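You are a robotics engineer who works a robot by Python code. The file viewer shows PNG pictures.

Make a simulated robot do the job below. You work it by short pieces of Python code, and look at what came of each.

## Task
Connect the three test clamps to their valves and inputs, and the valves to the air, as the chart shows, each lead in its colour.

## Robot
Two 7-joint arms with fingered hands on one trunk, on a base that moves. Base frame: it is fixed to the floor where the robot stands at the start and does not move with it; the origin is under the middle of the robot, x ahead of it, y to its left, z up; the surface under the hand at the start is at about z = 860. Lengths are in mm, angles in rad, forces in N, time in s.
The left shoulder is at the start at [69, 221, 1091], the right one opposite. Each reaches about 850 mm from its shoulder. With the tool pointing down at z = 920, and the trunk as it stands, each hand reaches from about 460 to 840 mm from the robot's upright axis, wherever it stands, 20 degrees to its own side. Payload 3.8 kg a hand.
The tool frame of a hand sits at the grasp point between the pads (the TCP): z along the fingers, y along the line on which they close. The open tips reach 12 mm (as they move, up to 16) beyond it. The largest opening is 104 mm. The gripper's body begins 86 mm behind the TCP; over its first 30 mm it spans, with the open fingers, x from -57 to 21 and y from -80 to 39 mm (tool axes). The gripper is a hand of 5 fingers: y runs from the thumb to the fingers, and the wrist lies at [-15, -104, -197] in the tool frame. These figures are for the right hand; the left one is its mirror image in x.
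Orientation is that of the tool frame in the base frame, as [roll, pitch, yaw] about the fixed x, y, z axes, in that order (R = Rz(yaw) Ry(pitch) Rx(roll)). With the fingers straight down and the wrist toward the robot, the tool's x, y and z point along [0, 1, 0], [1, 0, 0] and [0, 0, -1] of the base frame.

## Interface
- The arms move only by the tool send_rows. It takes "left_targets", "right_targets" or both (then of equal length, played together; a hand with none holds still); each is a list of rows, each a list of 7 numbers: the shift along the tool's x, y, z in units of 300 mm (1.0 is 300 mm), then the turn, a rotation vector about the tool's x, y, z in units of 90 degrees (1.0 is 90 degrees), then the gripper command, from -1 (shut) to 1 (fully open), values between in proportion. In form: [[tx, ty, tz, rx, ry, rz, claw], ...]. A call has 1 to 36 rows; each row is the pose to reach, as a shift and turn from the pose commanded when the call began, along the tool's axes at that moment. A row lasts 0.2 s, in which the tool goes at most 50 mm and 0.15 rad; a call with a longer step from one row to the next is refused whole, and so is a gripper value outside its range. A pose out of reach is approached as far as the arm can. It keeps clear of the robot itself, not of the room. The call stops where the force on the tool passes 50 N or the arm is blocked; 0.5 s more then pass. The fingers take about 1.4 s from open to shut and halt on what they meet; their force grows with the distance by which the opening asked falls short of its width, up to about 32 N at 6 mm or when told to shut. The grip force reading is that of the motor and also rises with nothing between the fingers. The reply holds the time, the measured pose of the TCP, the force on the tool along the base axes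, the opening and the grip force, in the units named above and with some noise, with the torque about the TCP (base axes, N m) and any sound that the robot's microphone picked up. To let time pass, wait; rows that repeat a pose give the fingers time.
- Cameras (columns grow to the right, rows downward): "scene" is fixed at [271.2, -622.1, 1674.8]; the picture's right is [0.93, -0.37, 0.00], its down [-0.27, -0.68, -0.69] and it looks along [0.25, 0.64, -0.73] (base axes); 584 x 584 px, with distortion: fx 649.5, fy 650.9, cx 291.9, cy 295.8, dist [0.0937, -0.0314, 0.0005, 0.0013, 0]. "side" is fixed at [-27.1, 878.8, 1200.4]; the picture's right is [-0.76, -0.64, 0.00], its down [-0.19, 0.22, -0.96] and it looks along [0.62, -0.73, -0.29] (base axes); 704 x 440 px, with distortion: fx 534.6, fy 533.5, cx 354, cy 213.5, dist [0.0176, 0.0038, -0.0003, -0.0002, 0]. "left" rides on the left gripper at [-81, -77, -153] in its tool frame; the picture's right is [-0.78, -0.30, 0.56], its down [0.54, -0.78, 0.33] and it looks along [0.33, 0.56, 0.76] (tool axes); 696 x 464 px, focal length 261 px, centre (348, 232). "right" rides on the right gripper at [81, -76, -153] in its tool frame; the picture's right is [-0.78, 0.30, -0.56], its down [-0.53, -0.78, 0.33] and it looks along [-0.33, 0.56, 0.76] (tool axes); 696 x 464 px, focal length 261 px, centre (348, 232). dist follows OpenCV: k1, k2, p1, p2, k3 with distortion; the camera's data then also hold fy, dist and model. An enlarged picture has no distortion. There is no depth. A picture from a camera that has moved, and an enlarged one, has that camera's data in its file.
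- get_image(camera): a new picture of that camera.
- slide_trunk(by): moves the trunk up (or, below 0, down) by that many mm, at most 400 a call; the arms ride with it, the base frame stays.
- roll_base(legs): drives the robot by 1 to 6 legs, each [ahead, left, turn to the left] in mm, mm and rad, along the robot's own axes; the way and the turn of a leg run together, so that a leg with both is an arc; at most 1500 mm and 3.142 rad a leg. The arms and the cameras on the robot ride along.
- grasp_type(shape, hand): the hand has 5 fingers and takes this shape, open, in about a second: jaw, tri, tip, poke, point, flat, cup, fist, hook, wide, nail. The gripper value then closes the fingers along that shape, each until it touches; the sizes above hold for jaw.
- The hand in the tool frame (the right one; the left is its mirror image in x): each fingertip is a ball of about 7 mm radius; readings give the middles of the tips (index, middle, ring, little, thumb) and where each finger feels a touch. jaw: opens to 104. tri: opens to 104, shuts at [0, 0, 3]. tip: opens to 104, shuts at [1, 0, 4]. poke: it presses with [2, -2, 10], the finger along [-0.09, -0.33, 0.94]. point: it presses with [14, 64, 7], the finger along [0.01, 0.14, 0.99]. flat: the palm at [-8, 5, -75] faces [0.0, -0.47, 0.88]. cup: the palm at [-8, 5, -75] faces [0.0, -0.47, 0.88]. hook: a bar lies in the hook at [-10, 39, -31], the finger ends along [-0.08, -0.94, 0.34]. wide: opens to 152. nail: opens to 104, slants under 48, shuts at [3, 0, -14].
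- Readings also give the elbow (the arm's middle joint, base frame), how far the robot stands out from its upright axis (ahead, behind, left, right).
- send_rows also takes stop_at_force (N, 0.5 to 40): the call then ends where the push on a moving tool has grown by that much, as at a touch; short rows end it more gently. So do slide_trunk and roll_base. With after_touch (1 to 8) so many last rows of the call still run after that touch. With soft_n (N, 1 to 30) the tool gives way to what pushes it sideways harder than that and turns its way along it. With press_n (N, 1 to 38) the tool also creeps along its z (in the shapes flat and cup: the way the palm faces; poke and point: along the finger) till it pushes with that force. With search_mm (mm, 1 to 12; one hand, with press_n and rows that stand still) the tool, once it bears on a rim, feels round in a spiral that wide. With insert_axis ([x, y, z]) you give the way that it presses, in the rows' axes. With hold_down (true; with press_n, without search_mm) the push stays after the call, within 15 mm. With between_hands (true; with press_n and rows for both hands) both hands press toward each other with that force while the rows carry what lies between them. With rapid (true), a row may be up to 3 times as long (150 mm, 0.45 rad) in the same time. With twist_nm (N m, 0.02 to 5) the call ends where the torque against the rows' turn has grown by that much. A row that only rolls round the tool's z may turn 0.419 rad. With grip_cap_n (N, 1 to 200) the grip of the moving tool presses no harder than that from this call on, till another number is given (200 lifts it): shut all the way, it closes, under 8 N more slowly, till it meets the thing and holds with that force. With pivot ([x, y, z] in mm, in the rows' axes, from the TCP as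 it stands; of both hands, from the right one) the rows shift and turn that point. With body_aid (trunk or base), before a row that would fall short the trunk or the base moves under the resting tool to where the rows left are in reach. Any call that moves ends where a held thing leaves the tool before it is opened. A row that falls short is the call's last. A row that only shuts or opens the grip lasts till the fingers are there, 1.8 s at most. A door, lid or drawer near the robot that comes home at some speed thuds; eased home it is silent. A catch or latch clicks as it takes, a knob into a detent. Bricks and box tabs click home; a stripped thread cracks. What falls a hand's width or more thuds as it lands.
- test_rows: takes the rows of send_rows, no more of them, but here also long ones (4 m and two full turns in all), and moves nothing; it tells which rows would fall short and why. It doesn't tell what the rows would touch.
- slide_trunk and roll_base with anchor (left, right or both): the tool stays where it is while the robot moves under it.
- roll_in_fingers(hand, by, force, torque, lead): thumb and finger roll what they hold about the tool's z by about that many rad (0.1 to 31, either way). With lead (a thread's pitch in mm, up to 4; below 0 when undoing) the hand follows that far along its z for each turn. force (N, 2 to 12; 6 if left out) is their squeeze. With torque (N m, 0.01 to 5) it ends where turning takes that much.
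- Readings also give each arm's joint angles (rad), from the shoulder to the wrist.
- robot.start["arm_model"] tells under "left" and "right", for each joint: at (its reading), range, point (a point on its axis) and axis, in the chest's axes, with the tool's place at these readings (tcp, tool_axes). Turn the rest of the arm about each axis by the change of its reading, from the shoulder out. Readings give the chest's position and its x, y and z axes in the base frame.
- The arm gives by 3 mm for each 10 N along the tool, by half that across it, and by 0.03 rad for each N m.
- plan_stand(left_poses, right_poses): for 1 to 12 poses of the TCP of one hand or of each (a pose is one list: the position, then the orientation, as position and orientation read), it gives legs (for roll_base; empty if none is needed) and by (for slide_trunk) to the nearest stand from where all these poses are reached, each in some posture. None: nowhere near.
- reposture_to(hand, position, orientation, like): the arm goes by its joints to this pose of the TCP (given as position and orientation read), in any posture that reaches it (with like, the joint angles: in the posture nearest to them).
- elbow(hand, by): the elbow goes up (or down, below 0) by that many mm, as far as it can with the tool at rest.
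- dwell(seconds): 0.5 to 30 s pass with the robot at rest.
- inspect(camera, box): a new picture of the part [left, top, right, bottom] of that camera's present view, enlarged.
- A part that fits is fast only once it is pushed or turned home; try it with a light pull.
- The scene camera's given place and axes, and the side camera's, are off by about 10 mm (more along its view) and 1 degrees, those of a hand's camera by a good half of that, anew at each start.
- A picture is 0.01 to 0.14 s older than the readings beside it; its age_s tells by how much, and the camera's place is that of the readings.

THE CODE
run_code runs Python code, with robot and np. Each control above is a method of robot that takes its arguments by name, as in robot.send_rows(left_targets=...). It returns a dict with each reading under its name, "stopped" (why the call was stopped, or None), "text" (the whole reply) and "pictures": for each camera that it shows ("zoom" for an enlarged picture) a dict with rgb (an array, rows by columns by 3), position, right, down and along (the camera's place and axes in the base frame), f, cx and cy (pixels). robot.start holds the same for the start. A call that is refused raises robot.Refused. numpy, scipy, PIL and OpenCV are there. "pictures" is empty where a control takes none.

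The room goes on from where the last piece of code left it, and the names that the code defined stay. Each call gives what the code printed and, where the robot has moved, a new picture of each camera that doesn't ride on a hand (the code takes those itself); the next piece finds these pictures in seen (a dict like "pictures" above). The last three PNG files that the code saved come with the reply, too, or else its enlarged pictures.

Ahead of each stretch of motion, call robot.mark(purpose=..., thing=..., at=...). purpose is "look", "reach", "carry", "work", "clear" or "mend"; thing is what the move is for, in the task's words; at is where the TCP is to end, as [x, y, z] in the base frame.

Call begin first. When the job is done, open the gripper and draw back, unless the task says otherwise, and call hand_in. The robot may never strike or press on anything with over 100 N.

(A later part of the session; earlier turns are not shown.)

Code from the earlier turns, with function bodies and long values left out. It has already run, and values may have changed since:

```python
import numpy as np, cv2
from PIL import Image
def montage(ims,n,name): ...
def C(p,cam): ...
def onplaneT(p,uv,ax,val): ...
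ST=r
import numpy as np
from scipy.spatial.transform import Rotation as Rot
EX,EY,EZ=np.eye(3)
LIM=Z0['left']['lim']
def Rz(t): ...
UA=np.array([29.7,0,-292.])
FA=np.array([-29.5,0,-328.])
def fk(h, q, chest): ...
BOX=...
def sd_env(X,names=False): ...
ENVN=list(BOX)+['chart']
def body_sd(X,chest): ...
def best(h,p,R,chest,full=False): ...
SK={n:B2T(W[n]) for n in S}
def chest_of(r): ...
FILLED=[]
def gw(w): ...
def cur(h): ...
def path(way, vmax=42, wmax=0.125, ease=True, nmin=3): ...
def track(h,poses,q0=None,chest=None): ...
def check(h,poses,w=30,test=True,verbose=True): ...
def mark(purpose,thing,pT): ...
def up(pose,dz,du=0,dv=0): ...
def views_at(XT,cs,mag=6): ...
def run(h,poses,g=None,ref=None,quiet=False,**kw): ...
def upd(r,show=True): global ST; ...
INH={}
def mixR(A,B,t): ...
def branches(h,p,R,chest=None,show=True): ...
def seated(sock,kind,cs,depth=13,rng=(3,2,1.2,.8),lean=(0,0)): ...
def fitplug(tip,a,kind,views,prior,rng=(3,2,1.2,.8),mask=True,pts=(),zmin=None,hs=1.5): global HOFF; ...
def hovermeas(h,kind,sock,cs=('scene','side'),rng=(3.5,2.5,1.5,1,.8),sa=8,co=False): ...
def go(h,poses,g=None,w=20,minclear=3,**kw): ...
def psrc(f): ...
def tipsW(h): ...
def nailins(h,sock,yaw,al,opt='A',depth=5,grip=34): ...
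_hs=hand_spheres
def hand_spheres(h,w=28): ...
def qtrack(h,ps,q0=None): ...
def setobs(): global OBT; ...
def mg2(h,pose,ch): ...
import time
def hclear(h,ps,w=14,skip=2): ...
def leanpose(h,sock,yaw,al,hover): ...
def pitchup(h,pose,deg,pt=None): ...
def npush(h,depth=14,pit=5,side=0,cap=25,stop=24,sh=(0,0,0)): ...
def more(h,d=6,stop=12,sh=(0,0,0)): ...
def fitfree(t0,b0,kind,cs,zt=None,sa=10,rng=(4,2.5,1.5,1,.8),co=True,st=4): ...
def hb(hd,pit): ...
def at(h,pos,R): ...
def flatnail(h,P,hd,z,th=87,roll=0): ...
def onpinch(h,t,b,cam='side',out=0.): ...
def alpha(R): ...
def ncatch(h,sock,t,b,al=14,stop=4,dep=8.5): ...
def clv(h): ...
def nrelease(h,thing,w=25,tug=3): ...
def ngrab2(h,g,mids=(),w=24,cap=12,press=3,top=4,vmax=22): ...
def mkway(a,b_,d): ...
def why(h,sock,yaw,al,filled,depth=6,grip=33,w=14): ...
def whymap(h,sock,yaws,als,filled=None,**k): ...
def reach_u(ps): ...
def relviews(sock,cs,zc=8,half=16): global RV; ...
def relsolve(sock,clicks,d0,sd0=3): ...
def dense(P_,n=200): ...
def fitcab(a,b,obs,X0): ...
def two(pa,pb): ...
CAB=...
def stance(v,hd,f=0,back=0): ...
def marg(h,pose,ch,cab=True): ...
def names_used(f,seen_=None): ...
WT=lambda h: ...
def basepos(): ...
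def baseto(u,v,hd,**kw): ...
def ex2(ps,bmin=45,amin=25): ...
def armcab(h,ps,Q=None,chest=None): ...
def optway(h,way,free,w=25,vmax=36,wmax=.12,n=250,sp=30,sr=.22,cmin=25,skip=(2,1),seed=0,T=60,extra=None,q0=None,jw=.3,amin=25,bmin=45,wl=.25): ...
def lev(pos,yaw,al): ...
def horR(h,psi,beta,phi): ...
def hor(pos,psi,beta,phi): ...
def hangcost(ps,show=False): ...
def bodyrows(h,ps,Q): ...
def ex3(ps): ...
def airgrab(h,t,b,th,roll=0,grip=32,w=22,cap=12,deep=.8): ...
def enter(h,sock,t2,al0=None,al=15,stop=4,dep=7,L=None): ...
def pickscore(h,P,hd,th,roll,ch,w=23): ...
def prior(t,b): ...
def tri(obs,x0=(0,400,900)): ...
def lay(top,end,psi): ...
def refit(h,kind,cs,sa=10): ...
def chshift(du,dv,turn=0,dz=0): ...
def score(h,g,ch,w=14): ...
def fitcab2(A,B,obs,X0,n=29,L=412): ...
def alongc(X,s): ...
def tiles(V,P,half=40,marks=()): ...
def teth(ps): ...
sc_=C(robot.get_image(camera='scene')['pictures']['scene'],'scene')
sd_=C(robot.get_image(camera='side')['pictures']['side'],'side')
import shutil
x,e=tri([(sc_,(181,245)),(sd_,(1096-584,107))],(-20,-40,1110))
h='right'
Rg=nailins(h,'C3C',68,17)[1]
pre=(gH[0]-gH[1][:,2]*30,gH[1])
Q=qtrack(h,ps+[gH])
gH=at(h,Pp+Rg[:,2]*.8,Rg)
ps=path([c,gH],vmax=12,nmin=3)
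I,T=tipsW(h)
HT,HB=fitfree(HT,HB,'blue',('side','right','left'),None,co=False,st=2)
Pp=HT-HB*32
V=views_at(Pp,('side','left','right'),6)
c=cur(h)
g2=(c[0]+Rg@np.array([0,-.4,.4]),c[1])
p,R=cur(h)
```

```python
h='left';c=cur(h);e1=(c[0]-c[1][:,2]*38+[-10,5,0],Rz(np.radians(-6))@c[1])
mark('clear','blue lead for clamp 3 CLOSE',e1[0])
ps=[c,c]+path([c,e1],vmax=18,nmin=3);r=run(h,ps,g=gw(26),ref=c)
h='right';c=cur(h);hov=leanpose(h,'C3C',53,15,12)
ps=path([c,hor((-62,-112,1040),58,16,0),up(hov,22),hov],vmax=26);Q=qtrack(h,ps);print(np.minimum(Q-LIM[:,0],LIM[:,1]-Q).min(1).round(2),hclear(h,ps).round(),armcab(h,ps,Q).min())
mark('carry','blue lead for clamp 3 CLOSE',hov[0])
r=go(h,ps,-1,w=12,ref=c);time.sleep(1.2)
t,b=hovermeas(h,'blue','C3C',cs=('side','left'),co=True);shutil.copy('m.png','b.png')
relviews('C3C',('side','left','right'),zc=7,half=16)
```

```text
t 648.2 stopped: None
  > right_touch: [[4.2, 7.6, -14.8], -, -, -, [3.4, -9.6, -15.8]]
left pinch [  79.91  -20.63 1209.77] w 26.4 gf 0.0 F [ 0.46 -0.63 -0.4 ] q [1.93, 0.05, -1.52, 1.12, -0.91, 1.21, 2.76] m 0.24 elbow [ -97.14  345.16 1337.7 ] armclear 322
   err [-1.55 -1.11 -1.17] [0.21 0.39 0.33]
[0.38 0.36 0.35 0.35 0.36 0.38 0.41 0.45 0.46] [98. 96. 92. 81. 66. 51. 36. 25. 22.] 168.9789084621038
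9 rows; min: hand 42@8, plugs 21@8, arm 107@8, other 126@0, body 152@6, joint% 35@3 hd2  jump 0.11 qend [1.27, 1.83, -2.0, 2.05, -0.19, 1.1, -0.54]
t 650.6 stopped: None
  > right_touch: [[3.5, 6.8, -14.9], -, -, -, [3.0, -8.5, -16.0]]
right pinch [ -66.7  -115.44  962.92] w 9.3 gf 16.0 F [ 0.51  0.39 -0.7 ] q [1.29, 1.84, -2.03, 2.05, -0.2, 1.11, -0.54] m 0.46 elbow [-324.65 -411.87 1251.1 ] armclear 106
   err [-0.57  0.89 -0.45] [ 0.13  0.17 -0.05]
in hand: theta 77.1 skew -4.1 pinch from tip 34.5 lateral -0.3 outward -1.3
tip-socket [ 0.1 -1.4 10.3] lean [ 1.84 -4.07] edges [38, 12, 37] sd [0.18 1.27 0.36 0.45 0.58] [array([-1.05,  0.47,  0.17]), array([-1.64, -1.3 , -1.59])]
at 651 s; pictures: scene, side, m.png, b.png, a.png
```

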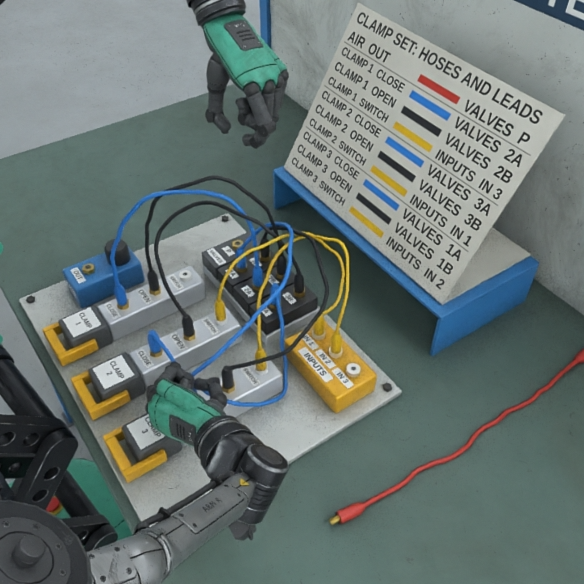

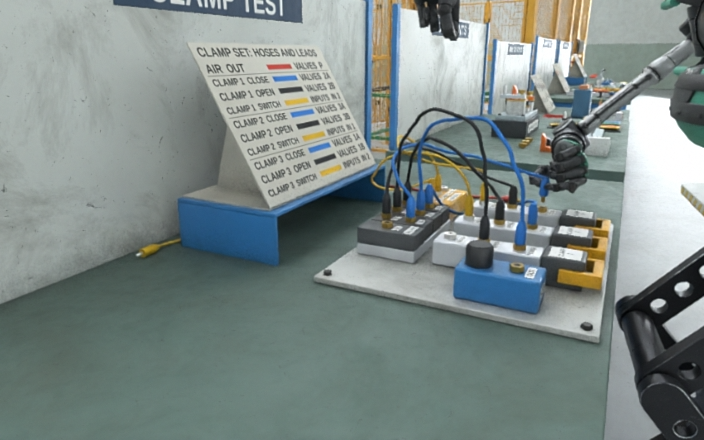

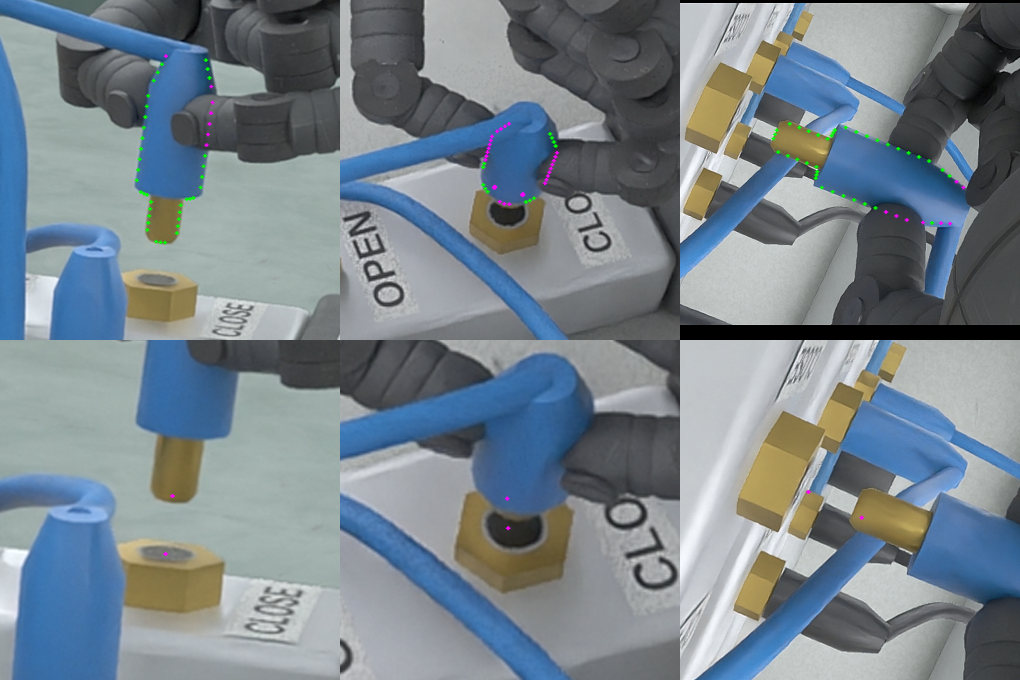

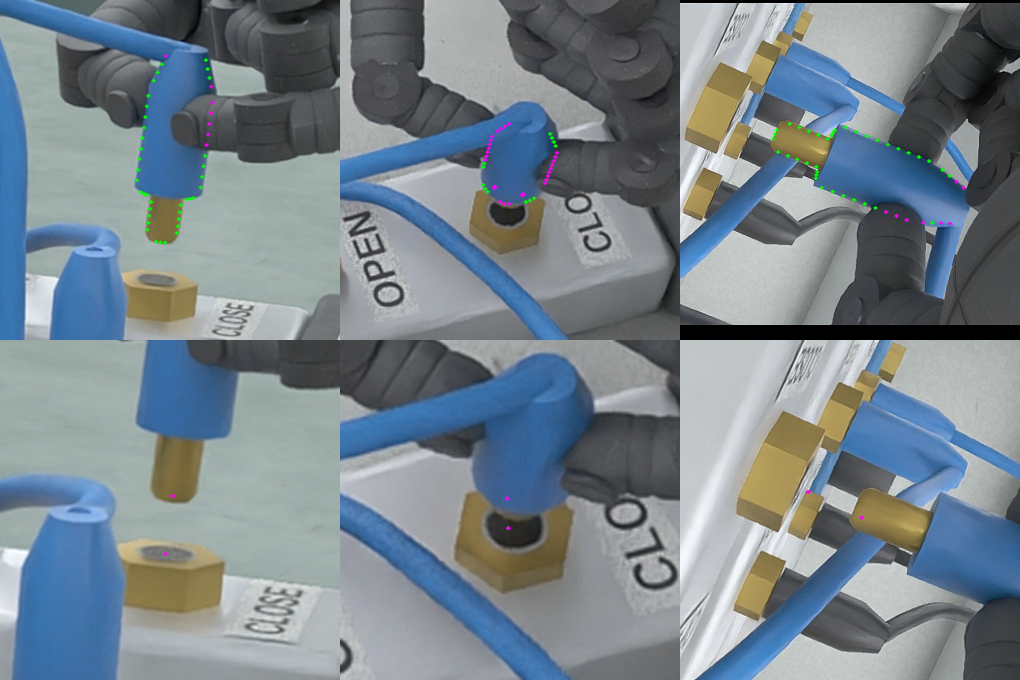

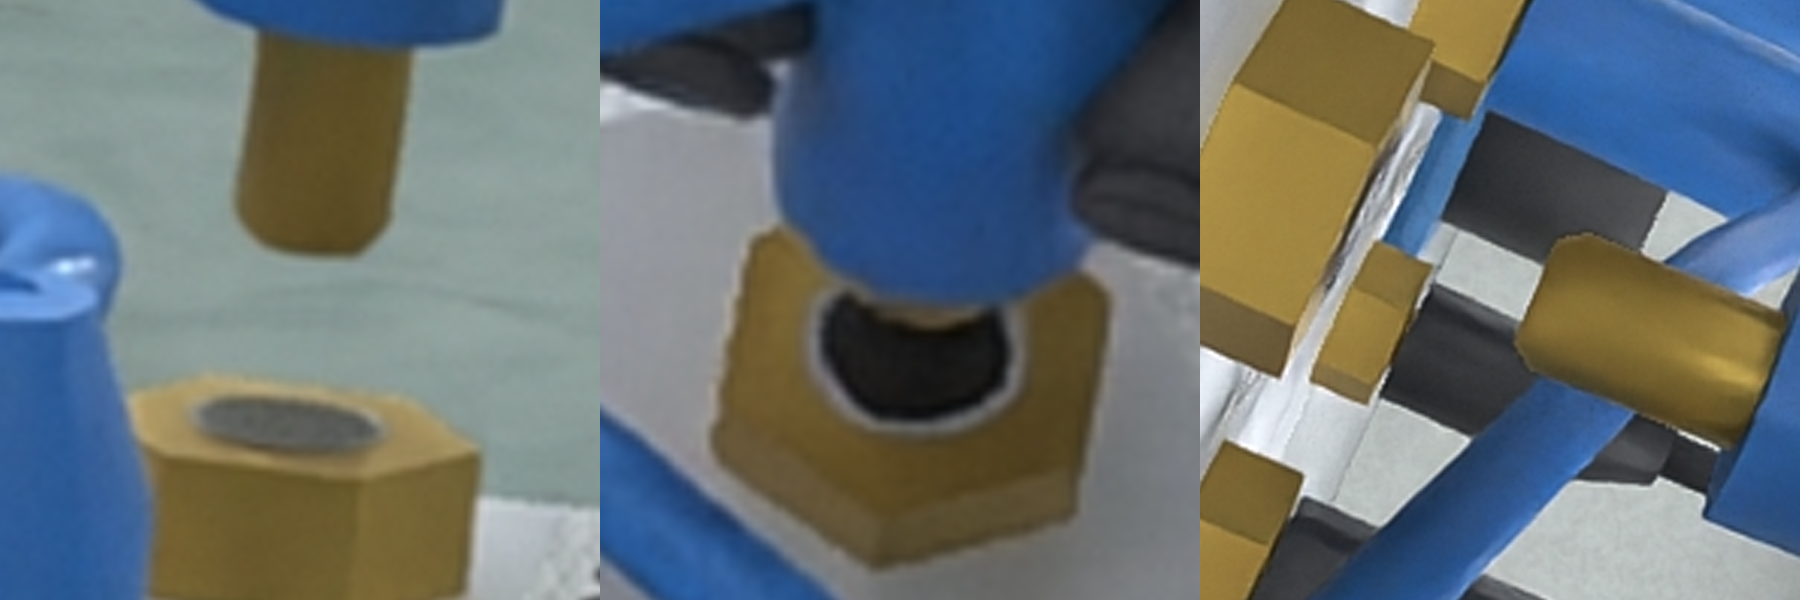

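```python
t2=relsolve('C3C',[((289,423),(311,243)),((915,338),(922,268)),((1366,208),(1537,292))],t-SK['C3C'])
mark('work','blue lead into clamp 3 CLOSE',SK['C3C']+[0,0,22])
r=enter(h,'C3C',t2,al0=14,al=15,stop=4.5)
relviews('C3C',('side','left','right'),zc=10,half=22)
```

```text
offset [ 0.16  0.11 10.03] sd [0.15 0.28 0.2 ] res [-1.1 -0.2  0.1 -0.4  0.2 -1.   0.   0.5 -0.1]
L 34.7 lean now [ 0.9 -3.5] at entry [ 1.5 -2.7]
clear [22. 22. 21. 21. 19. 17. 15. 15. 14. 13. 12.]
t 653.6 stopped: stopped in row 11 (right hand): the force on the tool changed by as much as was asked; the commanded pose now lies on the row's line, as far along as the tool got
  > right_touch: [[4.0, 6.2, -15.1], -, -, -, [3.1, -8.1, -15.8]]
right pinch [ -66.53 -118.47  947.41] w 9.2 gf 16.8 F [-0.25  1.09  2.5 ] q [1.28, 1.79, -2.05, 2.0, -0.18, 1.11, -0.58] m 0.51 elbow [-315.26 -412.62 1245.7 ] armclear 92
   err [-0.19 -0.79  1.46] [0.14 0.27 0.08]
pinch over socket [-0.17 -0.8  29.14]
at 654 s; pictures: scene, side, a.png
```

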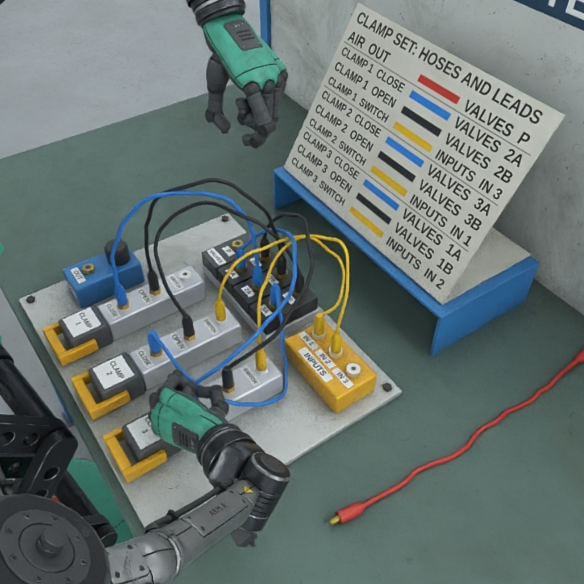

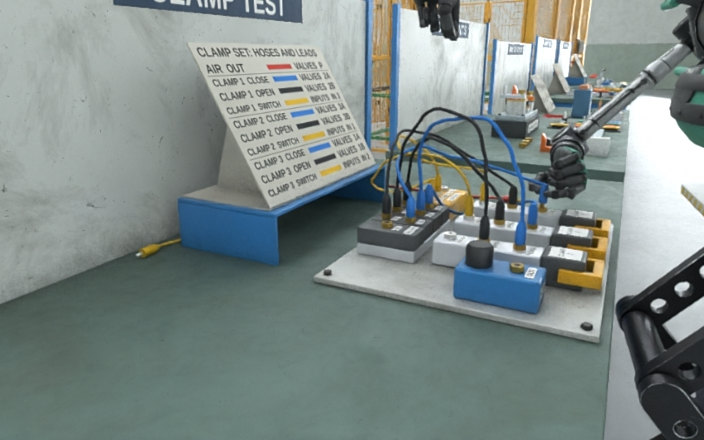

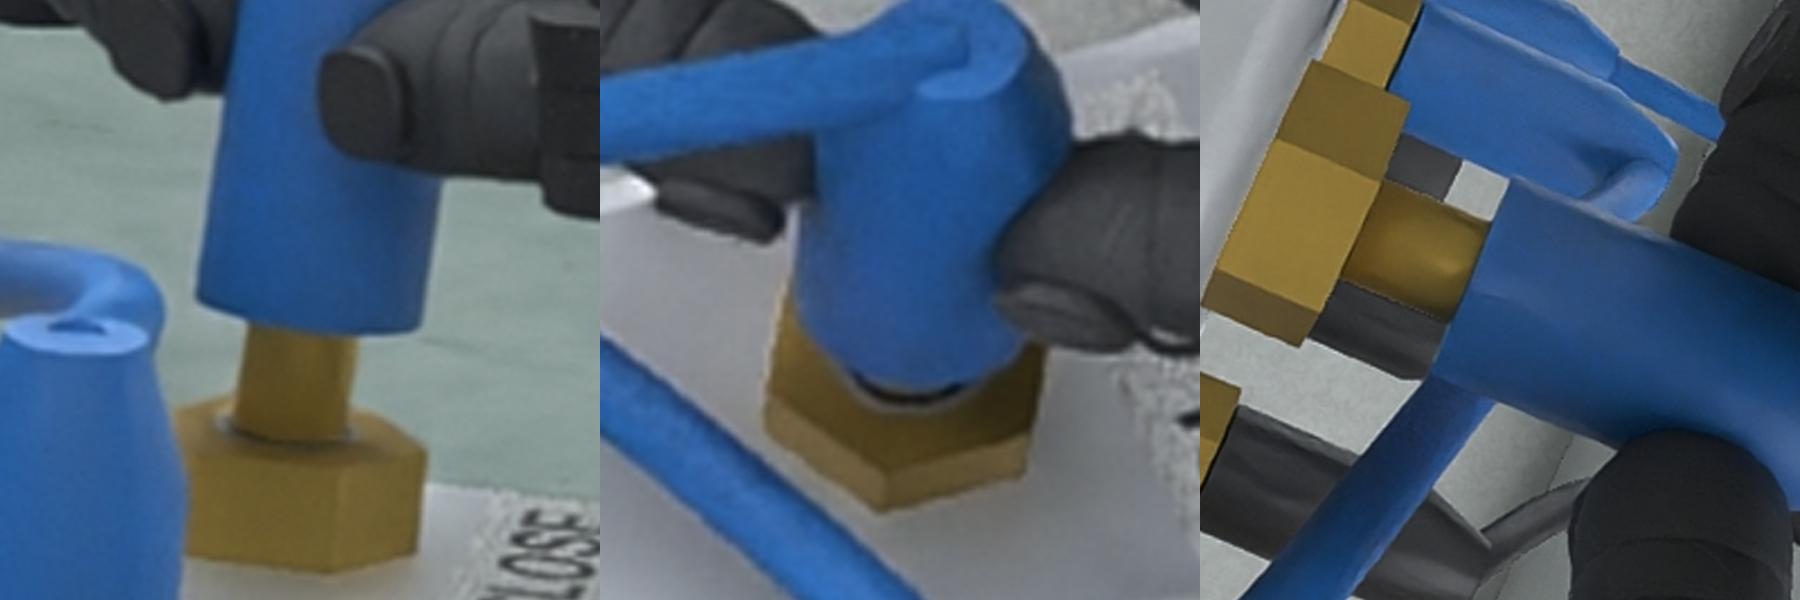

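```python
r=npush(h,17,5,side=2.5,stop=22,sh=(1.5,-.2,0));I,T=tipsW(h);print((I+T)/2-SK['C3C'])
```

```text
clear [0.13]
t 655.8 stopped: None
  > right_touch: [[3.5, 8.0, -13.4], -, -, -, [1.4, -7.6, -16.5]]
  > heard: snap
right pinch [ -65.12 -117.97  935.21] w 8.4 gf 25.2 F [-2.09  4.94 15.9 ] q [1.26, 1.77, -2.02, 2.0, -0.22, 1.07, -0.5] m 0.51 elbow [-311.29 -411.95 1246.  ] armclear 94
   err [-1.82  2.54  6.36] [0.28 0.05 0.1 ]
[2.9, 11.4, -13.3] [0.5, -11.9, -16.0]
[ 0.93  0.51 19.35]
at 656 s; pictures: scene, side
```

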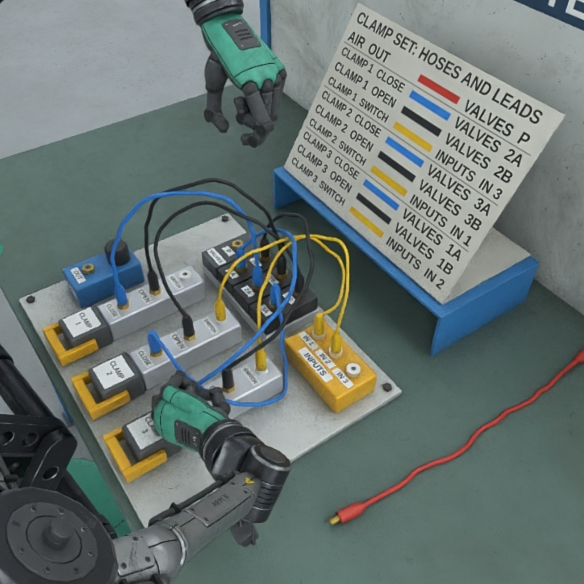

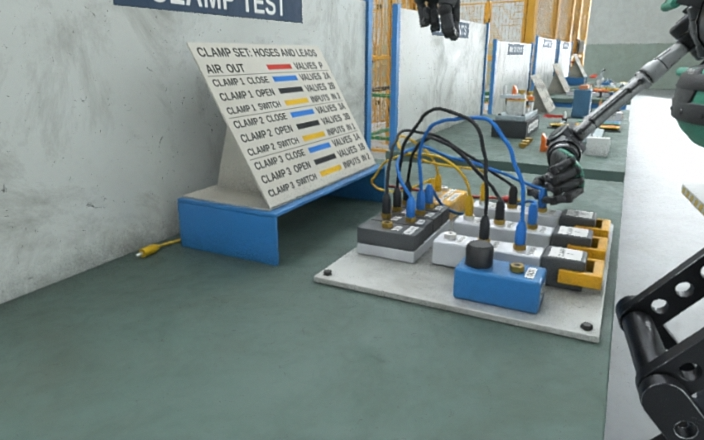

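```python
h='right';r=nrelease(h,'blue lead in clamp 3 CLOSE',w=21,tug=2.5);FILLED.append('C3C')
c=cur(h);z=c[1][:,2]
b1=(c[0]-z*30+[0,0,10],c[1]);b2=hor((-95,-195,1010),56,20,0);b3=hor((-70,-250,1090),58,22,0)
ps=path([c,b1,b2,b3],vmax=34);Q=qtrack(h,ps);print(hclear(h,ps,22).round(),np.minimum(Q-LIM[:,0],LIM[:,1]-Q).min(1).round(2))
mark('clear','blue lead in clamp 3 CLOSE',b3[0])
r=go(h,ps,gw(22),w=22,minclear=-5,ref=c)
t,b,tl=seated('C3C','blue',('scene','side','right'));montage(tl,3,'m.png')
r1=robot.inspect(camera='scene',box=[90,160,370,440]);r2=robot.inspect(camera='side',box=[350,90,550,290])
Image.fromarray(np.hstack([r1['pictures']['zoom']['rgb'],cv2.resize(r2['pictures']['zoom']['rgb'],(930,584))])).save('a.png')
r3=robot.inspect(camera='side',box=[110,215,230,290]);Image.fromarray(r3['pictures']['zoom']['rgb']).save('b.png')
```

```text
t 657.8 stopped: None
  > left_mean force: [0.05, -0.14, -0.09]
  > right_mean force: [-0.26, -0.54, 0.23]
  > right_touch: [-, [-9.2, 1.8, -23.7], -, -, -]
right pinch [ -66.34 -118.39  939.11] w 21.3 gf 0.0 F [-0.24 -0.15  0.7 ] q [1.26, 1.79, -2.01, 2.02, -0.23, 1.06, -0.49] m 0.49 elbow [-312.72 -411.91 1248.6 ] armclear 97
   err [ 0.58 -2.96 -4.96] [-0.15 -0.28 -0.  ]
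[  3.  21.  46.  75. 104. 131. 150. 156.] [0.48 0.46 0.47 0.49 0.51 0.47 0.41 0.4 ]
8 rows; min: hand 23@0, plugs 0@0, arm 102@0, other 256@7, body 151@0, joint% 40@7 hd2  jump 0.11 qend [1.23, 2.04, -1.54, 1.88, -0.27, 1.61, -0.15]
t 659.8 stopped: None
right pinch [ -61.28 -233.02 1083.37] w 21.3 gf 0.0 F [-0.07 -0.29 -0.3 ] q [1.28, 2.05, -1.57, 1.89, -0.29, 1.61, -0.13] m 0.40 elbow [-375.23 -402.3  1279.5 ] armclear 247
   err [-0.24  1.72 -1.85] [-0.28 -0.15 -0.17]
C3C depth 13.7 lean [-0.5   6.45] edges [0, 30, 30] sd [0.18 0.66 0.31 0.49 0.7 ]
at 660 s; pictures: scene, side, m.png, a.png, b.png
```

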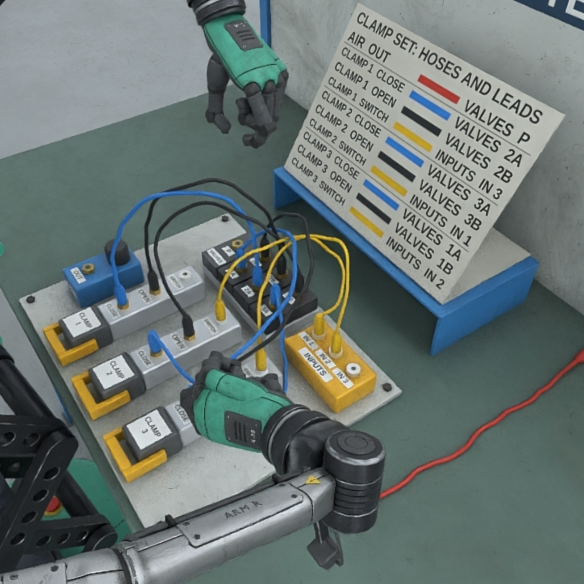

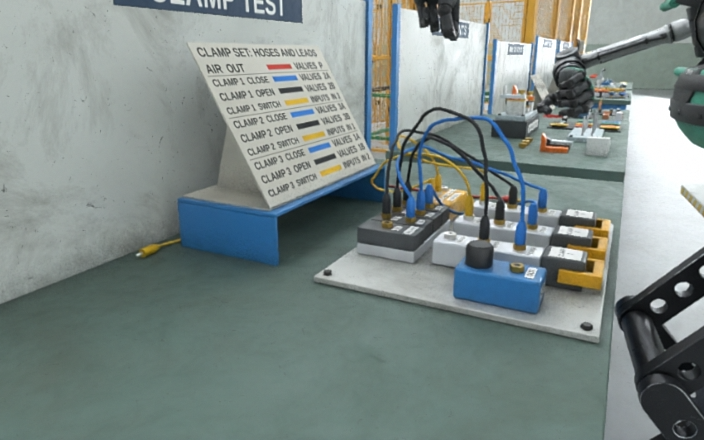

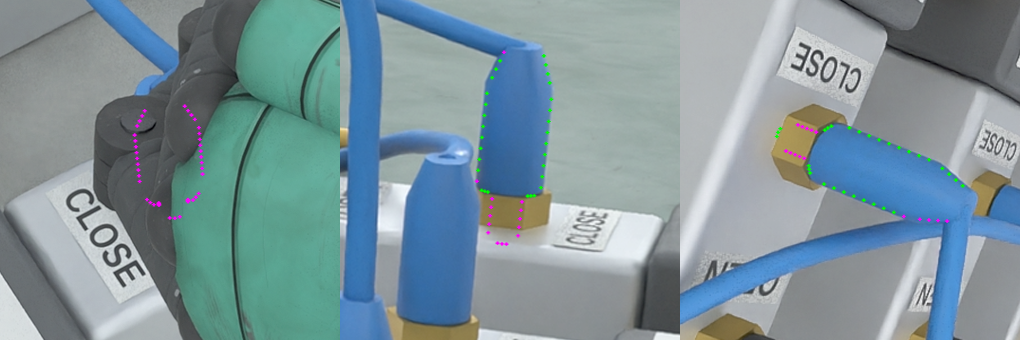

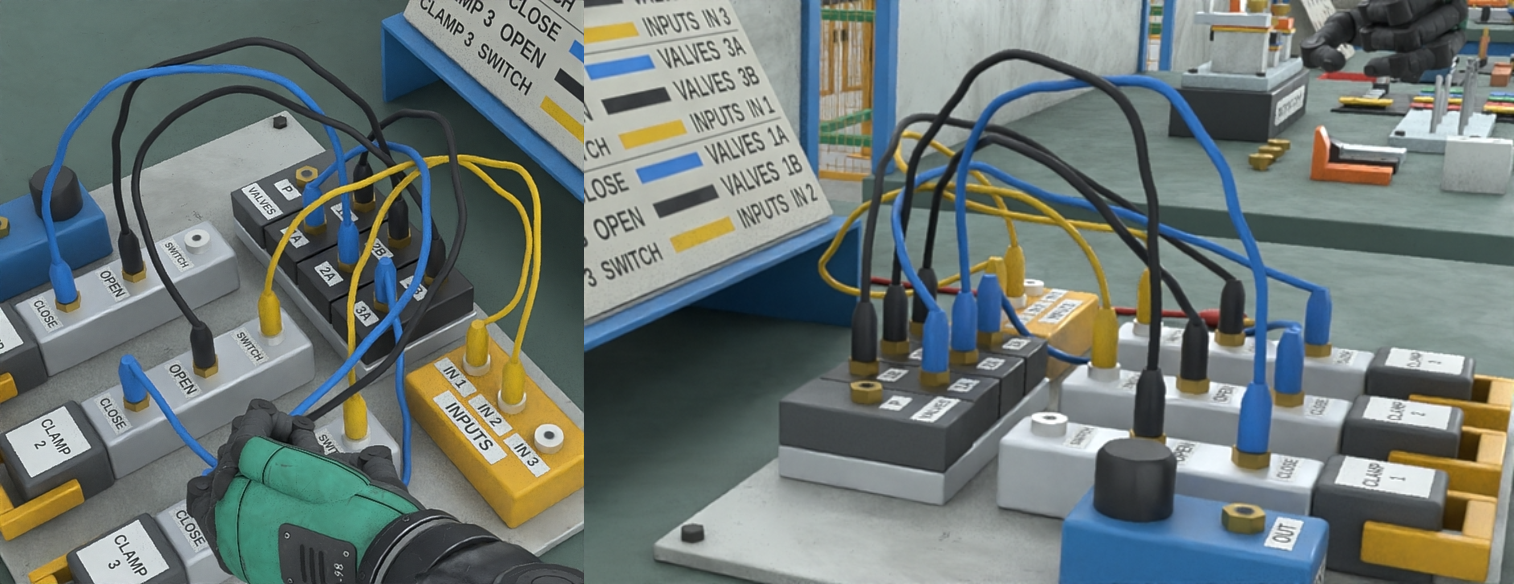

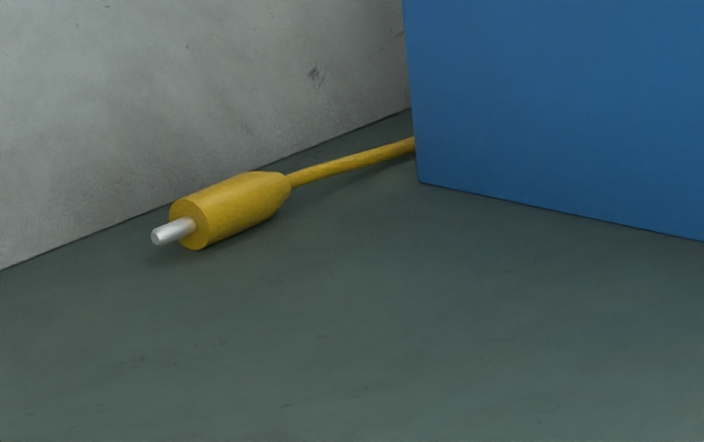

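```python
za=C(r1['pictures']['zoom'],'scene');zb=C(r2['pictures']['zoom'],'side');k_=704/930
X=fitcab('1A','C3C',[(za,[(312,186),(335,162),(370,145),(405,150),(422,175),(428,220),(422,265),(400,300),(360,350),(320,390),(290,415),(180,480)],1),(zb,[((x-584)*k_,y*k_) for x,y in[(936,308),(910,275),(897,225),(905,195),(940,172),(975,165),(1030,190),(1100,207),(1160,228),(1240,262),(1318,290)]],1)],np.array([SK['1A']+[0,0,36],(150,50,1010),(150,-30,1035),(60,-100,1000),SK['C3C']+[0,0,36]]))
CAB.append(X);setobs()
YT,YB=fitfree(np.array([512.5,300,867.8]),hb(92,0),'yellow',('side',),860.3,st=15) if 0 else (None,None)
z3=C(r3['pictures']['zoom'],'side')
for nm,uv,zz in[('tip',(157,237),867.8),('rear',(288,181),867.8),('cable',(412,145),864),('corner',(419,183),860.3),('wall',(0,270),860.3),('wall',(410,107),860.3)]:print(nm,onplaneT(z3,np.array(uv),2,zz).round(1))
YT,YB=fitfree(onplaneT(z3,np.array((157,237)),2,867.8),hb(92,0),'yellow',('side',),860.3)
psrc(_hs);print(_hs('left',22).round().astype(int).tolist());print(UA,FA,ENVN,BOX if np.size(BOX)<200 else '')
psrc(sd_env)
```

```text
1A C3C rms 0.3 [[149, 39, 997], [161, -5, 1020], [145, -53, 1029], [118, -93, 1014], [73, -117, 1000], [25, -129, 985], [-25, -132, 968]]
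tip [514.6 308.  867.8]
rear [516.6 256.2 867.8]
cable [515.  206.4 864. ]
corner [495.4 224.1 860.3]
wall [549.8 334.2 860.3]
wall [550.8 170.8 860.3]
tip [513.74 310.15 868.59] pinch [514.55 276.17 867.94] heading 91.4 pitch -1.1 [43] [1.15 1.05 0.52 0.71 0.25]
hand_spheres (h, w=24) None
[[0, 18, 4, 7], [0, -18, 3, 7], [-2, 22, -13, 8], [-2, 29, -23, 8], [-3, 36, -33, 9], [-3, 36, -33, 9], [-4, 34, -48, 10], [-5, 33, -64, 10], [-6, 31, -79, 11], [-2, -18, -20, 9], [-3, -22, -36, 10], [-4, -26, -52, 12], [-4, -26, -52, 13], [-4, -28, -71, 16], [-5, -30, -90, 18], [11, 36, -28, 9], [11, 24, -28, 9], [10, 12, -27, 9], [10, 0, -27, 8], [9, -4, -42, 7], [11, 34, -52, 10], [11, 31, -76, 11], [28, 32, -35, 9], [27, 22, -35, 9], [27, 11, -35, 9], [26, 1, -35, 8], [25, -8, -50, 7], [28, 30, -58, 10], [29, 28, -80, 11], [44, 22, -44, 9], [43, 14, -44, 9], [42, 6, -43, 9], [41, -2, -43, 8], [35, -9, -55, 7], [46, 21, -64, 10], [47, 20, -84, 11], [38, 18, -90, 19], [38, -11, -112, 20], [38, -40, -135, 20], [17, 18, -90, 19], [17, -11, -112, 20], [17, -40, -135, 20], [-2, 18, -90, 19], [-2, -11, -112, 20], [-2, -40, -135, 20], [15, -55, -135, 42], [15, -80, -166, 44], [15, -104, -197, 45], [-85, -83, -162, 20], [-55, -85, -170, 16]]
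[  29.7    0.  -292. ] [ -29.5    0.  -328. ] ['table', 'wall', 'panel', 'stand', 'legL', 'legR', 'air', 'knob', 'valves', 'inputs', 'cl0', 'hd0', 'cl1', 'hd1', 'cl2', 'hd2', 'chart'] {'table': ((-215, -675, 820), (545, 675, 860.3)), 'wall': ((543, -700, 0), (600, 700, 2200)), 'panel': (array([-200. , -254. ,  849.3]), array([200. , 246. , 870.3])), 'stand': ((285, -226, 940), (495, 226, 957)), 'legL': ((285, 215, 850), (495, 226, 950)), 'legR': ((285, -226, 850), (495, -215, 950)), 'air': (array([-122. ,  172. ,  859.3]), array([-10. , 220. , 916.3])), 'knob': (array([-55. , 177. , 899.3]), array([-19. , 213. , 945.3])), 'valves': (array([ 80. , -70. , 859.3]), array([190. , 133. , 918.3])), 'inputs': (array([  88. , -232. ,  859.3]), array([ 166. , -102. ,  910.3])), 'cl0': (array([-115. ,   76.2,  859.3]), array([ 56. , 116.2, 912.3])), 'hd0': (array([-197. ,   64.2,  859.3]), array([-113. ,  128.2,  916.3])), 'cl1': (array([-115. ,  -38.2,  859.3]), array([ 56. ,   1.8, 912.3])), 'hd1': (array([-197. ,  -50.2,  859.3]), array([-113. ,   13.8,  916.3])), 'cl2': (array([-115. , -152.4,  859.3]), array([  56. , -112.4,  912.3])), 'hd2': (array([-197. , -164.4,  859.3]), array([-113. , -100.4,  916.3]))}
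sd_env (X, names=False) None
at 660 s; pictures: m.png
```

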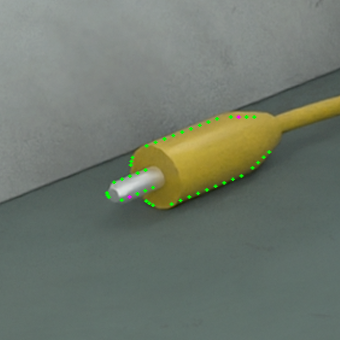

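```python
h='left';YP=YT-YB*28
def tippose(P,gam,tau,rho=0):
    y=hb(gam,0);back=hb(gam+90,0);z=-EZ*np.cos(np.radians(tau))-back*np.sin(np.radians(tau));R=np.stack([np.cross(y,z),y,z],1);R=R@Rot.from_rotvec([np.radians(rho),0,0]).as_matrix()
    return np.array(P,float)-R@np.array([-1,0,3.5]),R
def tipclear(g,w):
    Hs=_hs('left',w);X=Hs[:,:3]@g[1].T+g[0];D=sd_env(X,True)-Hs[:,3:];D[:2,0]=99;j=np.unravel_index(D.argmin(),D.shape);return '%3.0f %-5s#%-2d'%(D.min(),ENVN[j[1]],j[0])
g=tippose(YP,30,30,8);print(g[1].round(2))
for gam in(15,30,42):
    w=29/np.cos(np.radians(gam))-14+8
    for tau in(15,30,45):
        for rho in(0,-8):
            g=tippose(np.r_[YP[:2],868.5+abs(np.sin(np.radians(rho)))*(w/2+7)],gam,tau,rho)
            print(gam,tau,rho,'w%.0f'%w,tipclear(g,w),'wrist',(g[0]+g[1]@WT(h)).round(),[score(h,g,stance(v,hd,1)[0])[:4] for v,hd in[(97,8),(97,-10),(97,-25),(170,-25),(170,-40)]])
```

```text
[[-0.43  0.89  0.13]
 [ 0.75  0.43 -0.5 ]
 [-0.5  -0.12 -0.86]]
15 15 0 w24 -13 wall #4  wrist [ 396.  320. 1058.] ['   -', '   -', '   -', '   -', '0.29']
15 15 -8 w24  -8 wall #4  wrist [ 371.  309. 1045.] ['   -', '   -', '0.16', '0.19', '0.24']
15 30 0 w24 -11 wall #4  wrist [ 384.  365. 1034.] ['   -', '   -', '   -', '0.36', '0.55']
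15 30 -8 w24  -5 wall #4  wrist [ 360.  351. 1023.] ['   -', '   -', '0.54', '0.58', '0.59']
15 45 0 w24  -9 wall #4  wrist [374. 403. 999.] ['   -', '   -', '   -', '0.23', '0.41']
15 45 -8 w24  -3 wall #4  wrist [351. 385. 990.] ['   -', '   -', '0.41', '0.70', '0.75']
30 15 0 w27  -9 wall #4  wrist [ 390.  288. 1058.] ['   -', '   -', '   -', '   -', '   -']
30 15 -8 w27  -7 chart#48 wrist [ 369.  271. 1045.] ['   -', '   -', '   -', '   -', '   -']
30 30 0 w27  -4 wall #4  wrist [ 367.  329. 1034.] ['   -', '   -', '0.35', '0.38', '0.39']
30 30 -8 w27   2 wall #4  wrist [ 348.  308. 1023.] ['   -', '0.16', '0.21', '0.25', '0.32']
30 45 0 w27  -0 wall #4  wrist [347. 363. 999.] ['   -', '0.21', '0.66', '0.66', '0.67']
30 45 -8 w27   5 wall #0  wrist [330. 339. 990.] ['   -', '0.41', '0.45', '0.50', '0.45']
42 15 0 w33  -4 wall #4  wrist [ 392.  262. 1058.] ['   -', '   -', '   -', '   -', '   -']
42 15 -8 w33 -19 chart#48 wrist [ 375.  241. 1046.] ['   -', '   -', '   -', '   -', '   -']
42 30 0 w33   2 wall #4  wrist [ 360.  297. 1034.] ['   -', '   -', '0.08', '0.10', '0.14']
42 30 -8 w33   6 wall #0  wrist [ 346.  273. 1023.] ['   -', '   -', '   -', '   -', '0.03']
42 45 0 w33   1 table#29 wrist [334. 326. 999.] ['   -', '0.31', '0.35', '0.39', '0.49']
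42 45 -8 w33   6 table#32 wrist [322. 299. 991.] ['   -', '0.14', '0.23', '0.22', '0.24']
at 660 s; pictures: none, as the robot has not moved
```

```python
whymap('left','C1S',range(-110,-59,10),(18,23,28));whymap('right','IN3',range(30,121,15),(12,17,22))
gY=tippose(np.r_[YP[:2],871],32,43,-7)
for v,hd in[(97,-12),(97,-20),(60,-15)]:
  for f in(1,0.05):
    ch=stance(v,hd,f)[0];print('stance',v,hd,f,round(stance(v,hd,f)[1]),'body-arches %.0f'%body_sd(OBT.data,ch).min())
    h='left';print('   L pinch',score(h,gY,ch),'pick',score(h,flatnail(h,np.array([-100,520.]),165,868.3,68,-1.5),ch),'C1S',[score(h,nailins(h,'C1S',yw,25),ch) for yw in(-88,-80)],'cable',score(h,hor((160,290,880),-90,55,0),ch),score(h,hor((60,330,880),-70,55,0),ch),'over',[score(h,hor(p_,ps_,100,0),ch) for p_,ps_ in[((80,60,1200),-10),((100,-60,1150),30),((100,-60,1150),60)]])
    h='right';print('   R',[score(h,hor((70,-150,1090),psi,17,0),ch) for psi in(60,80)],'IN3',[score(h,nailins(h,'IN3',yw,17),ch) for yw in(60,80,95)])
```

```text
C1S -110   11 plug  #3  |   11 plug  #3  |   11 plug  #3 
C1S -100    7 plug  #3  |    7 plug  #3  |    7 plug  #3 
C1S -90    4 plug  #3  |    4 plug  #3  |    4 plug  #3 
C1S -80    0 plug  #4  |    0 plug  #4  |    0 plug  #4 
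C1S -70   -7 plug  #4  |   -6 plug  #4  |   -5 plug  #4 
C1S -60   -8 plug  #4  |   -6 plug  #4  |   -5 plug  #4 
IN3 30    7 plug  #3  |    7 plug  #3  |    7 plug  #3 
IN3 45   15 table #48 |   16 plug  #3  |   16 plug  #3 
IN3 60   15 table #48 |   22 plug  #0  |   22 plug  #0 
IN3 75   15 table #48 |   26 plug  #0  |   26 plug  #0 
IN3 90   15 table #48 |   27 inputs#3  |   27 inputs#3 
IN3 105   15 table #48 |   27 plug  #1  |   27 plug  #1 
IN3 120   15 table #48 |   23 plug  #9  |   23 plug  #9 
stance 97 -12 1 -374 body-arches 106
   L pinch 0.37/263/237 pick 0.51/204/207 C1S ['0.56/251/162', '0.46/244/164'] cable 0.28/287/309 0.63/311/341 over ['0.46/160/239', '0.29/128/118', '0.56/ 80/147']
   R ['0.53/280/226', '0.13/257/206'] IN3 ['0.31/274/212', '   -   ', '   -   ']
stance 97 -12 0.05 -374 body-arches 184
   L pinch    -    pick 0.77/338/455 C1S ['0.77/260/162', '0.85/255/164'] cable 0.28/264/259 0.70/309/341 over ['0.62/219/255', '0.20/182/168', '0.75/152/173']
   R ['0.53/277/226', '0.09/255/206'] IN3 ['   -   ', '   -   ', '   -   ']
stance 97 -20 1 -383 body-arches 106
   L pinch 0.39/291/251 pick 0.56/238/229 C1S ['0.48/267/162', '0.39/256/164'] cable 0.37/296/301 0.61/324/341 over ['0.37/194/240', '0.34/144/127', '0.62/ 90/154']
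   R ['0.48/248/226', '0.03/221/206'] IN3 ['0.16/230/178', '   -   ', '   -   ']
stance 97 -20 0.05 -383 body-arches 181
   L pinch    -    pick 0.75/345/453 C1S ['0.83/279/162', '0.76/261/164'] cable 0.36/292/278 0.71/328/341 over ['0.59/246/255', '0.26/204/172', '0.65/169/165']
   R ['0.43/249/226', '   -   '] IN3 ['   -   ', '   -   ', '   -   ']
stance 60 -15 1 -378 body-arches 103
   L pinch 0.36/271/191 pick 0.55/242/220 C1S ['0.52/269/162', '0.43/260/164'] cable 0.30/291/286 0.59/318/338 over ['0.45/192/234', '0.29/139/112', '0.64/ 83/154']
   R ['0.62/259/226', '0.20/239/206'] IN3 ['0.39/256/214', '   -   ', '   -   ']
stance 60 -15 0.05 -378 body-arches 174
   L pinch    -    pick 0.73/347/437 C1S ['0.74/278/162', '0.81/272/164'] cable 0.26/279/239 0.60/323/338 over ['0.62/246/255', '0.19/200/168', '0.62/164/161']
   R ['0.60/262/226', '0.13/235/206'] IN3 ['   -   ', '   -   ', '   -   ']
at 660 s; pictures: none, as the robot has not moved
```

```python
chY,uY=stance(60,-13,1);print(uY,basepos())
print('right now at new stance',score('right',cur('right'),chY),score('right',cur('right'),stance(60,-13,0.05)[0]))
h='left';print([score(h,nailins(h,'C1S',yw,al),chY) for yw in(-115,-105,-95) for al in(18,25)]);whymap('left','C1S',range(-130,-89,10),(14,18,23))
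def ride(p,R,inv=False):
    b0,h0=basepos();Z=Rz(np.radians(-13-h0));o0=np.r_[b0,0];o1=np.array([uY,60,-143.])
    return (o0+Z.T@(p-o1),Z.T@R) if inv else (o1+Z@(p-o0),Z@R)
gA=tippose((270,330,1020),32,43,-7);g0=ride(*gA,inv=True);print(g0[0],score(h,g0,chest_of(ST)),score(h,gA,chY))
c=cur(h);way=[c,((c[0]+g0[0])/2+[0,0,10],mixR(c[1],g0[1],.5)),g0];ps=optway(h,way,[1],w=60,n=50,T=15,sp=25,sr=.15)
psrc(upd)
```

```text
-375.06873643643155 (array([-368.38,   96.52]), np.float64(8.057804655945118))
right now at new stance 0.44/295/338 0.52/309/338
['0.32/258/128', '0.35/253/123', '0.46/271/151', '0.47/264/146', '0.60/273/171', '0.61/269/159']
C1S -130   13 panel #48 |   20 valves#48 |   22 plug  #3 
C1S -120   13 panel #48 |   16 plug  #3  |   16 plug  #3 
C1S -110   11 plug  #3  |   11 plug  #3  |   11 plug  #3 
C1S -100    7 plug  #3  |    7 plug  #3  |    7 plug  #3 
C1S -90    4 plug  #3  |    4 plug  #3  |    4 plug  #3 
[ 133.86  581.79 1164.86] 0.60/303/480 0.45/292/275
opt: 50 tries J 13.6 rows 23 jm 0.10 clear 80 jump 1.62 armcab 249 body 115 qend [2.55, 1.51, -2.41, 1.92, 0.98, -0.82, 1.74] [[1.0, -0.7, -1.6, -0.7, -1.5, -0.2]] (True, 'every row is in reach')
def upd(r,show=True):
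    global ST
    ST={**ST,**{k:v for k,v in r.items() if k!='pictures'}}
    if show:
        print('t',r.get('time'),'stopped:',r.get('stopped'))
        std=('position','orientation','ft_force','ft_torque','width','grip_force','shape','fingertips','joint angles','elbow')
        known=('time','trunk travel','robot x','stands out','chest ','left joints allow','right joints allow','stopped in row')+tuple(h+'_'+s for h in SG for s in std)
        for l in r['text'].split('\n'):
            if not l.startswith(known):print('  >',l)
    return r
at 660 s; pictures: scene, side
```

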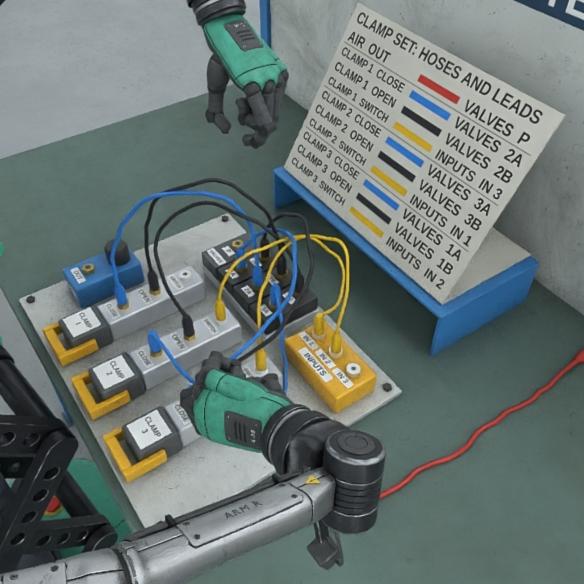

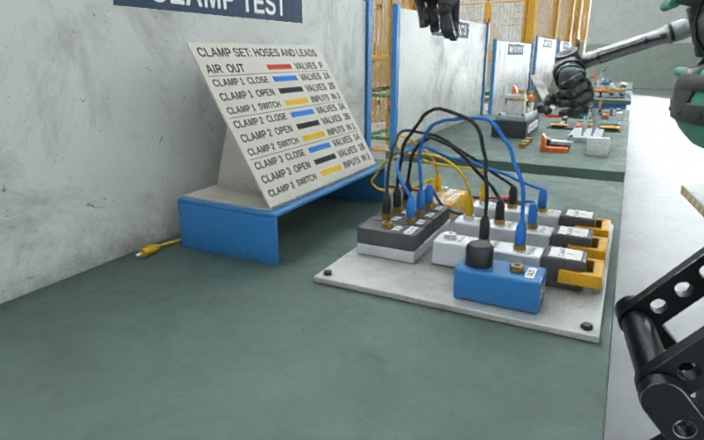

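```python
h='left';q0=np.array(ST['left_joint angles']);F=fk(h,q0,chest_of(ST));print({k:np.shape(v) for k,v in F.items()},q0)
print('pinch');branches(h,*gY,chY);print('after ride');branches(h,*gA,chY);print('before ride');bb=branches(h,*g0)
for pos,gam in[((350,430,871),45),((150,520,871),55),((-40,560,871),60)]:
    for tau in(43,20):print(pos,tau);branches(h,*tippose(pos,gam,tau,-4),chY)
print('nail far');branches(h,*flatnail(h,np.array([345,318.]),-35,868.3,72,-1.5),chY)
print('C1S');branches(h,*nailins(h,'C1S',-112,18),chY)
```

```text
{'S': (3,), 'E': (3,), 'W': (3,), 'R3': (3, 3), 'R4': (3, 3), 'R5': (3, 3), 'R7': (3, 3), 'R': (3, 3), 'p': (3,)} [ 1.94  0.05 -1.54  1.12 -0.88  1.2   2.75]
pinch
   q6+1 0.36 [1.27, 0.55, -0.49, 0.7, -2.49, 0.65, -2.16] elbow [  3.07 342.2  987.51]
   q6-1 0.43 [1.81, 0.03, 2.11, 0.7, -1.06, -0.49, -0.24] elbow [  32.73  227.16 1084.95]
after ride
   q6+1 0.45 [0.2, 1.22, 0.37, 2.06, -2.24, 1.15, -1.67] elbow [-170.31  524.33 1000.53]
   q6-1 0.45 [0.2, 1.22, 0.37, 2.06, 0.9, -1.15, 1.47] elbow [-170.31  524.33 1000.53]
before ride
   q6+1 0.60 [0.39, 1.31, -0.07, 1.92, -2.26, 1.04, -1.61] elbow [-359.95  605.88 1182.25]
   q6-1 0.60 [0.48, 0.71, 0.22, 1.92, 0.58, -1.4, 1.11] elbow [-287.13  529.66 1060.65]
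(350, 430, 871) 43
   q6+1 0.46 [0.69, 1.45, -0.64, 1.61, -2.4, 0.61, -1.3] elbow [-149.5   529.36 1054.33]
   q6-1 0.72 [0.41, 1.35, -0.28, 1.61, 0.73, -0.67, 1.73] elbow [-153.81  525.9  1026.65]
(350, 430, 871) 20
   q6+1 0.65 [1.93, 1.32, -1.88, 1.52, -2.21, 0.94, -1.53] elbow [ -99.85  506.03 1097.12]
   q6-1 0.99 [1.52, 1.33, -1.38, 1.52, 0.86, -1.02, 1.54] elbow [-102.65  507.09 1070.7 ]
(150, 520, 871) 43
   q6+1 0.35 [2.6, 0.32, 2.17, 2.17, 2.44, 0.98, 1.59] elbow [ -42.52  326.19 1277.43]
   q6-1 0.35 [2.6, 0.32, 2.17, 2.17, -0.7, -0.98, -1.55] elbow [ -42.52  326.19 1277.43]
(150, 520, 871) 20
   q6+1 0.36 [2.57, 0.06, 2.2, 2.15, 2.37, 0.57, 1.63] elbow [ -40.01  250.22 1286.  ]
   q6-1 0.36 [2.57, 0.06, 2.2, 2.15, -0.78, -0.57, -1.51] elbow [ -40.01  250.22 1286.  ]
(-40, 560, 871) 43
   q6+1 0.13 [2.83, 0.59, 1.65, 2.38, 2.11, 1.3, 1.37] elbow [-106.12  415.16 1287.07]
   q6-1 0.13 [2.83, 0.59, 1.65, 2.38, -1.03, -1.3, -1.77] elbow [-106.12  415.16 1287.07]
(-40, 560, 871) 20
   q6+1 0.03 [2.87, 0.29, 1.77, 2.48, 2.25, 0.83, 1.19] elbow [-107.29  339.77 1328.84]
   q6-1 0.03 [2.87, 0.29, 1.77, 2.48, -0.89, -0.83, -1.95] elbow [-107.29  339.77 1328.84]
nail far
   q6+1 0.52 [1.96, 1.05, -1.97, 1.52, -2.16, 1.18, -1.18] elbow [ -40.61  454.6  1110.74]
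   q6-1 0.52 [1.96, 1.05, -1.97, 1.52, 0.98, -1.18, 1.96] elbow [ -40.61  454.6  1110.74]
C1S
   q6+1 0.36 [2.07, 0.95, -2.14, 1.68, -0.15, 1.64, -0.18] elbow [ -27.3   435.46 1129.61]
   q6-1 0.16 [1.06, 0.89, -0.82, 1.68, 2.52, -1.85, -2.82] elbow [-51.31 430.98 974.05]
at 660 s; pictures: none, as the robot has not moved
```

```python
h='left';q0=np.array(ST['left_joint angles']);chN=chest_of(ST)
q,s=best(h,*g0,chN,True);k=np.flatnonzero((q[:,5]>0)&(s>.35))
for i in k[::3]:
    Qs=np.linspace(q0,q[i],25);Fs=[fk(h,x,chN) for x in Qs];pp=[(F['p'],F['R']) for F in Fs]
    print(round(s[i],2),q[i].round(2).tolist(),'clear',hclear(h,pp,60).min().round(),'armcab',armcab(h,pp,Qs).min().round(),'zmin',min(p[2] for p,R in pp).round(),'umax',max(p[0] for p,R in pp).round(),'zmax',max(p[2] for p,R in pp).round(),'body',min(body_sd(hand_spheres(h,60)[:,:3]@R.T+p,chN).min() for p,R in pp).round())
print([p.round().tolist() for p,R in pp[::4]])
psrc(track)
```

```text
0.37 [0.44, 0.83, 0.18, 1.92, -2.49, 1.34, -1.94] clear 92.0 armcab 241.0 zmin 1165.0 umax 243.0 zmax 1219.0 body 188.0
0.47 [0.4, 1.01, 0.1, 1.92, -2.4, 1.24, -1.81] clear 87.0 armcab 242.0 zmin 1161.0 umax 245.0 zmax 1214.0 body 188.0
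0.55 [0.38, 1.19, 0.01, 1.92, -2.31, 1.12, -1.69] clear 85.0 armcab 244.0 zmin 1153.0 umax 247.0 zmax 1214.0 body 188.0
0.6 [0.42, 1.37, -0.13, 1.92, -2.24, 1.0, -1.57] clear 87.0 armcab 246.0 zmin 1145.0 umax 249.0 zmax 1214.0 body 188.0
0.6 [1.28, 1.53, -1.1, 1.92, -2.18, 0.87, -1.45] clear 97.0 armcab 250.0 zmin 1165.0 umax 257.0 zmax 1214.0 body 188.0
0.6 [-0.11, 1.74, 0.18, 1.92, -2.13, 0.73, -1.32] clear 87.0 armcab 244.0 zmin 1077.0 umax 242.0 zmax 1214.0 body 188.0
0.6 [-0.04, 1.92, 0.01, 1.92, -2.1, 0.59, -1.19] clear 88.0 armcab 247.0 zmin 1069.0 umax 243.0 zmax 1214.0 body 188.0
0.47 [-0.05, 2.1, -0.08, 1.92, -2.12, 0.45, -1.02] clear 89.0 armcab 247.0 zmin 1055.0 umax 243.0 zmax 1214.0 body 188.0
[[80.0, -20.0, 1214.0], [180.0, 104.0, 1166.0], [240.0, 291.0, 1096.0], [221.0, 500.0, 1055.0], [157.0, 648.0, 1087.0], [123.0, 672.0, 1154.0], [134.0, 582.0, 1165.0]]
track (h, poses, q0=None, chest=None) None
at 660 s; pictures: none, as the robot has not moved
```

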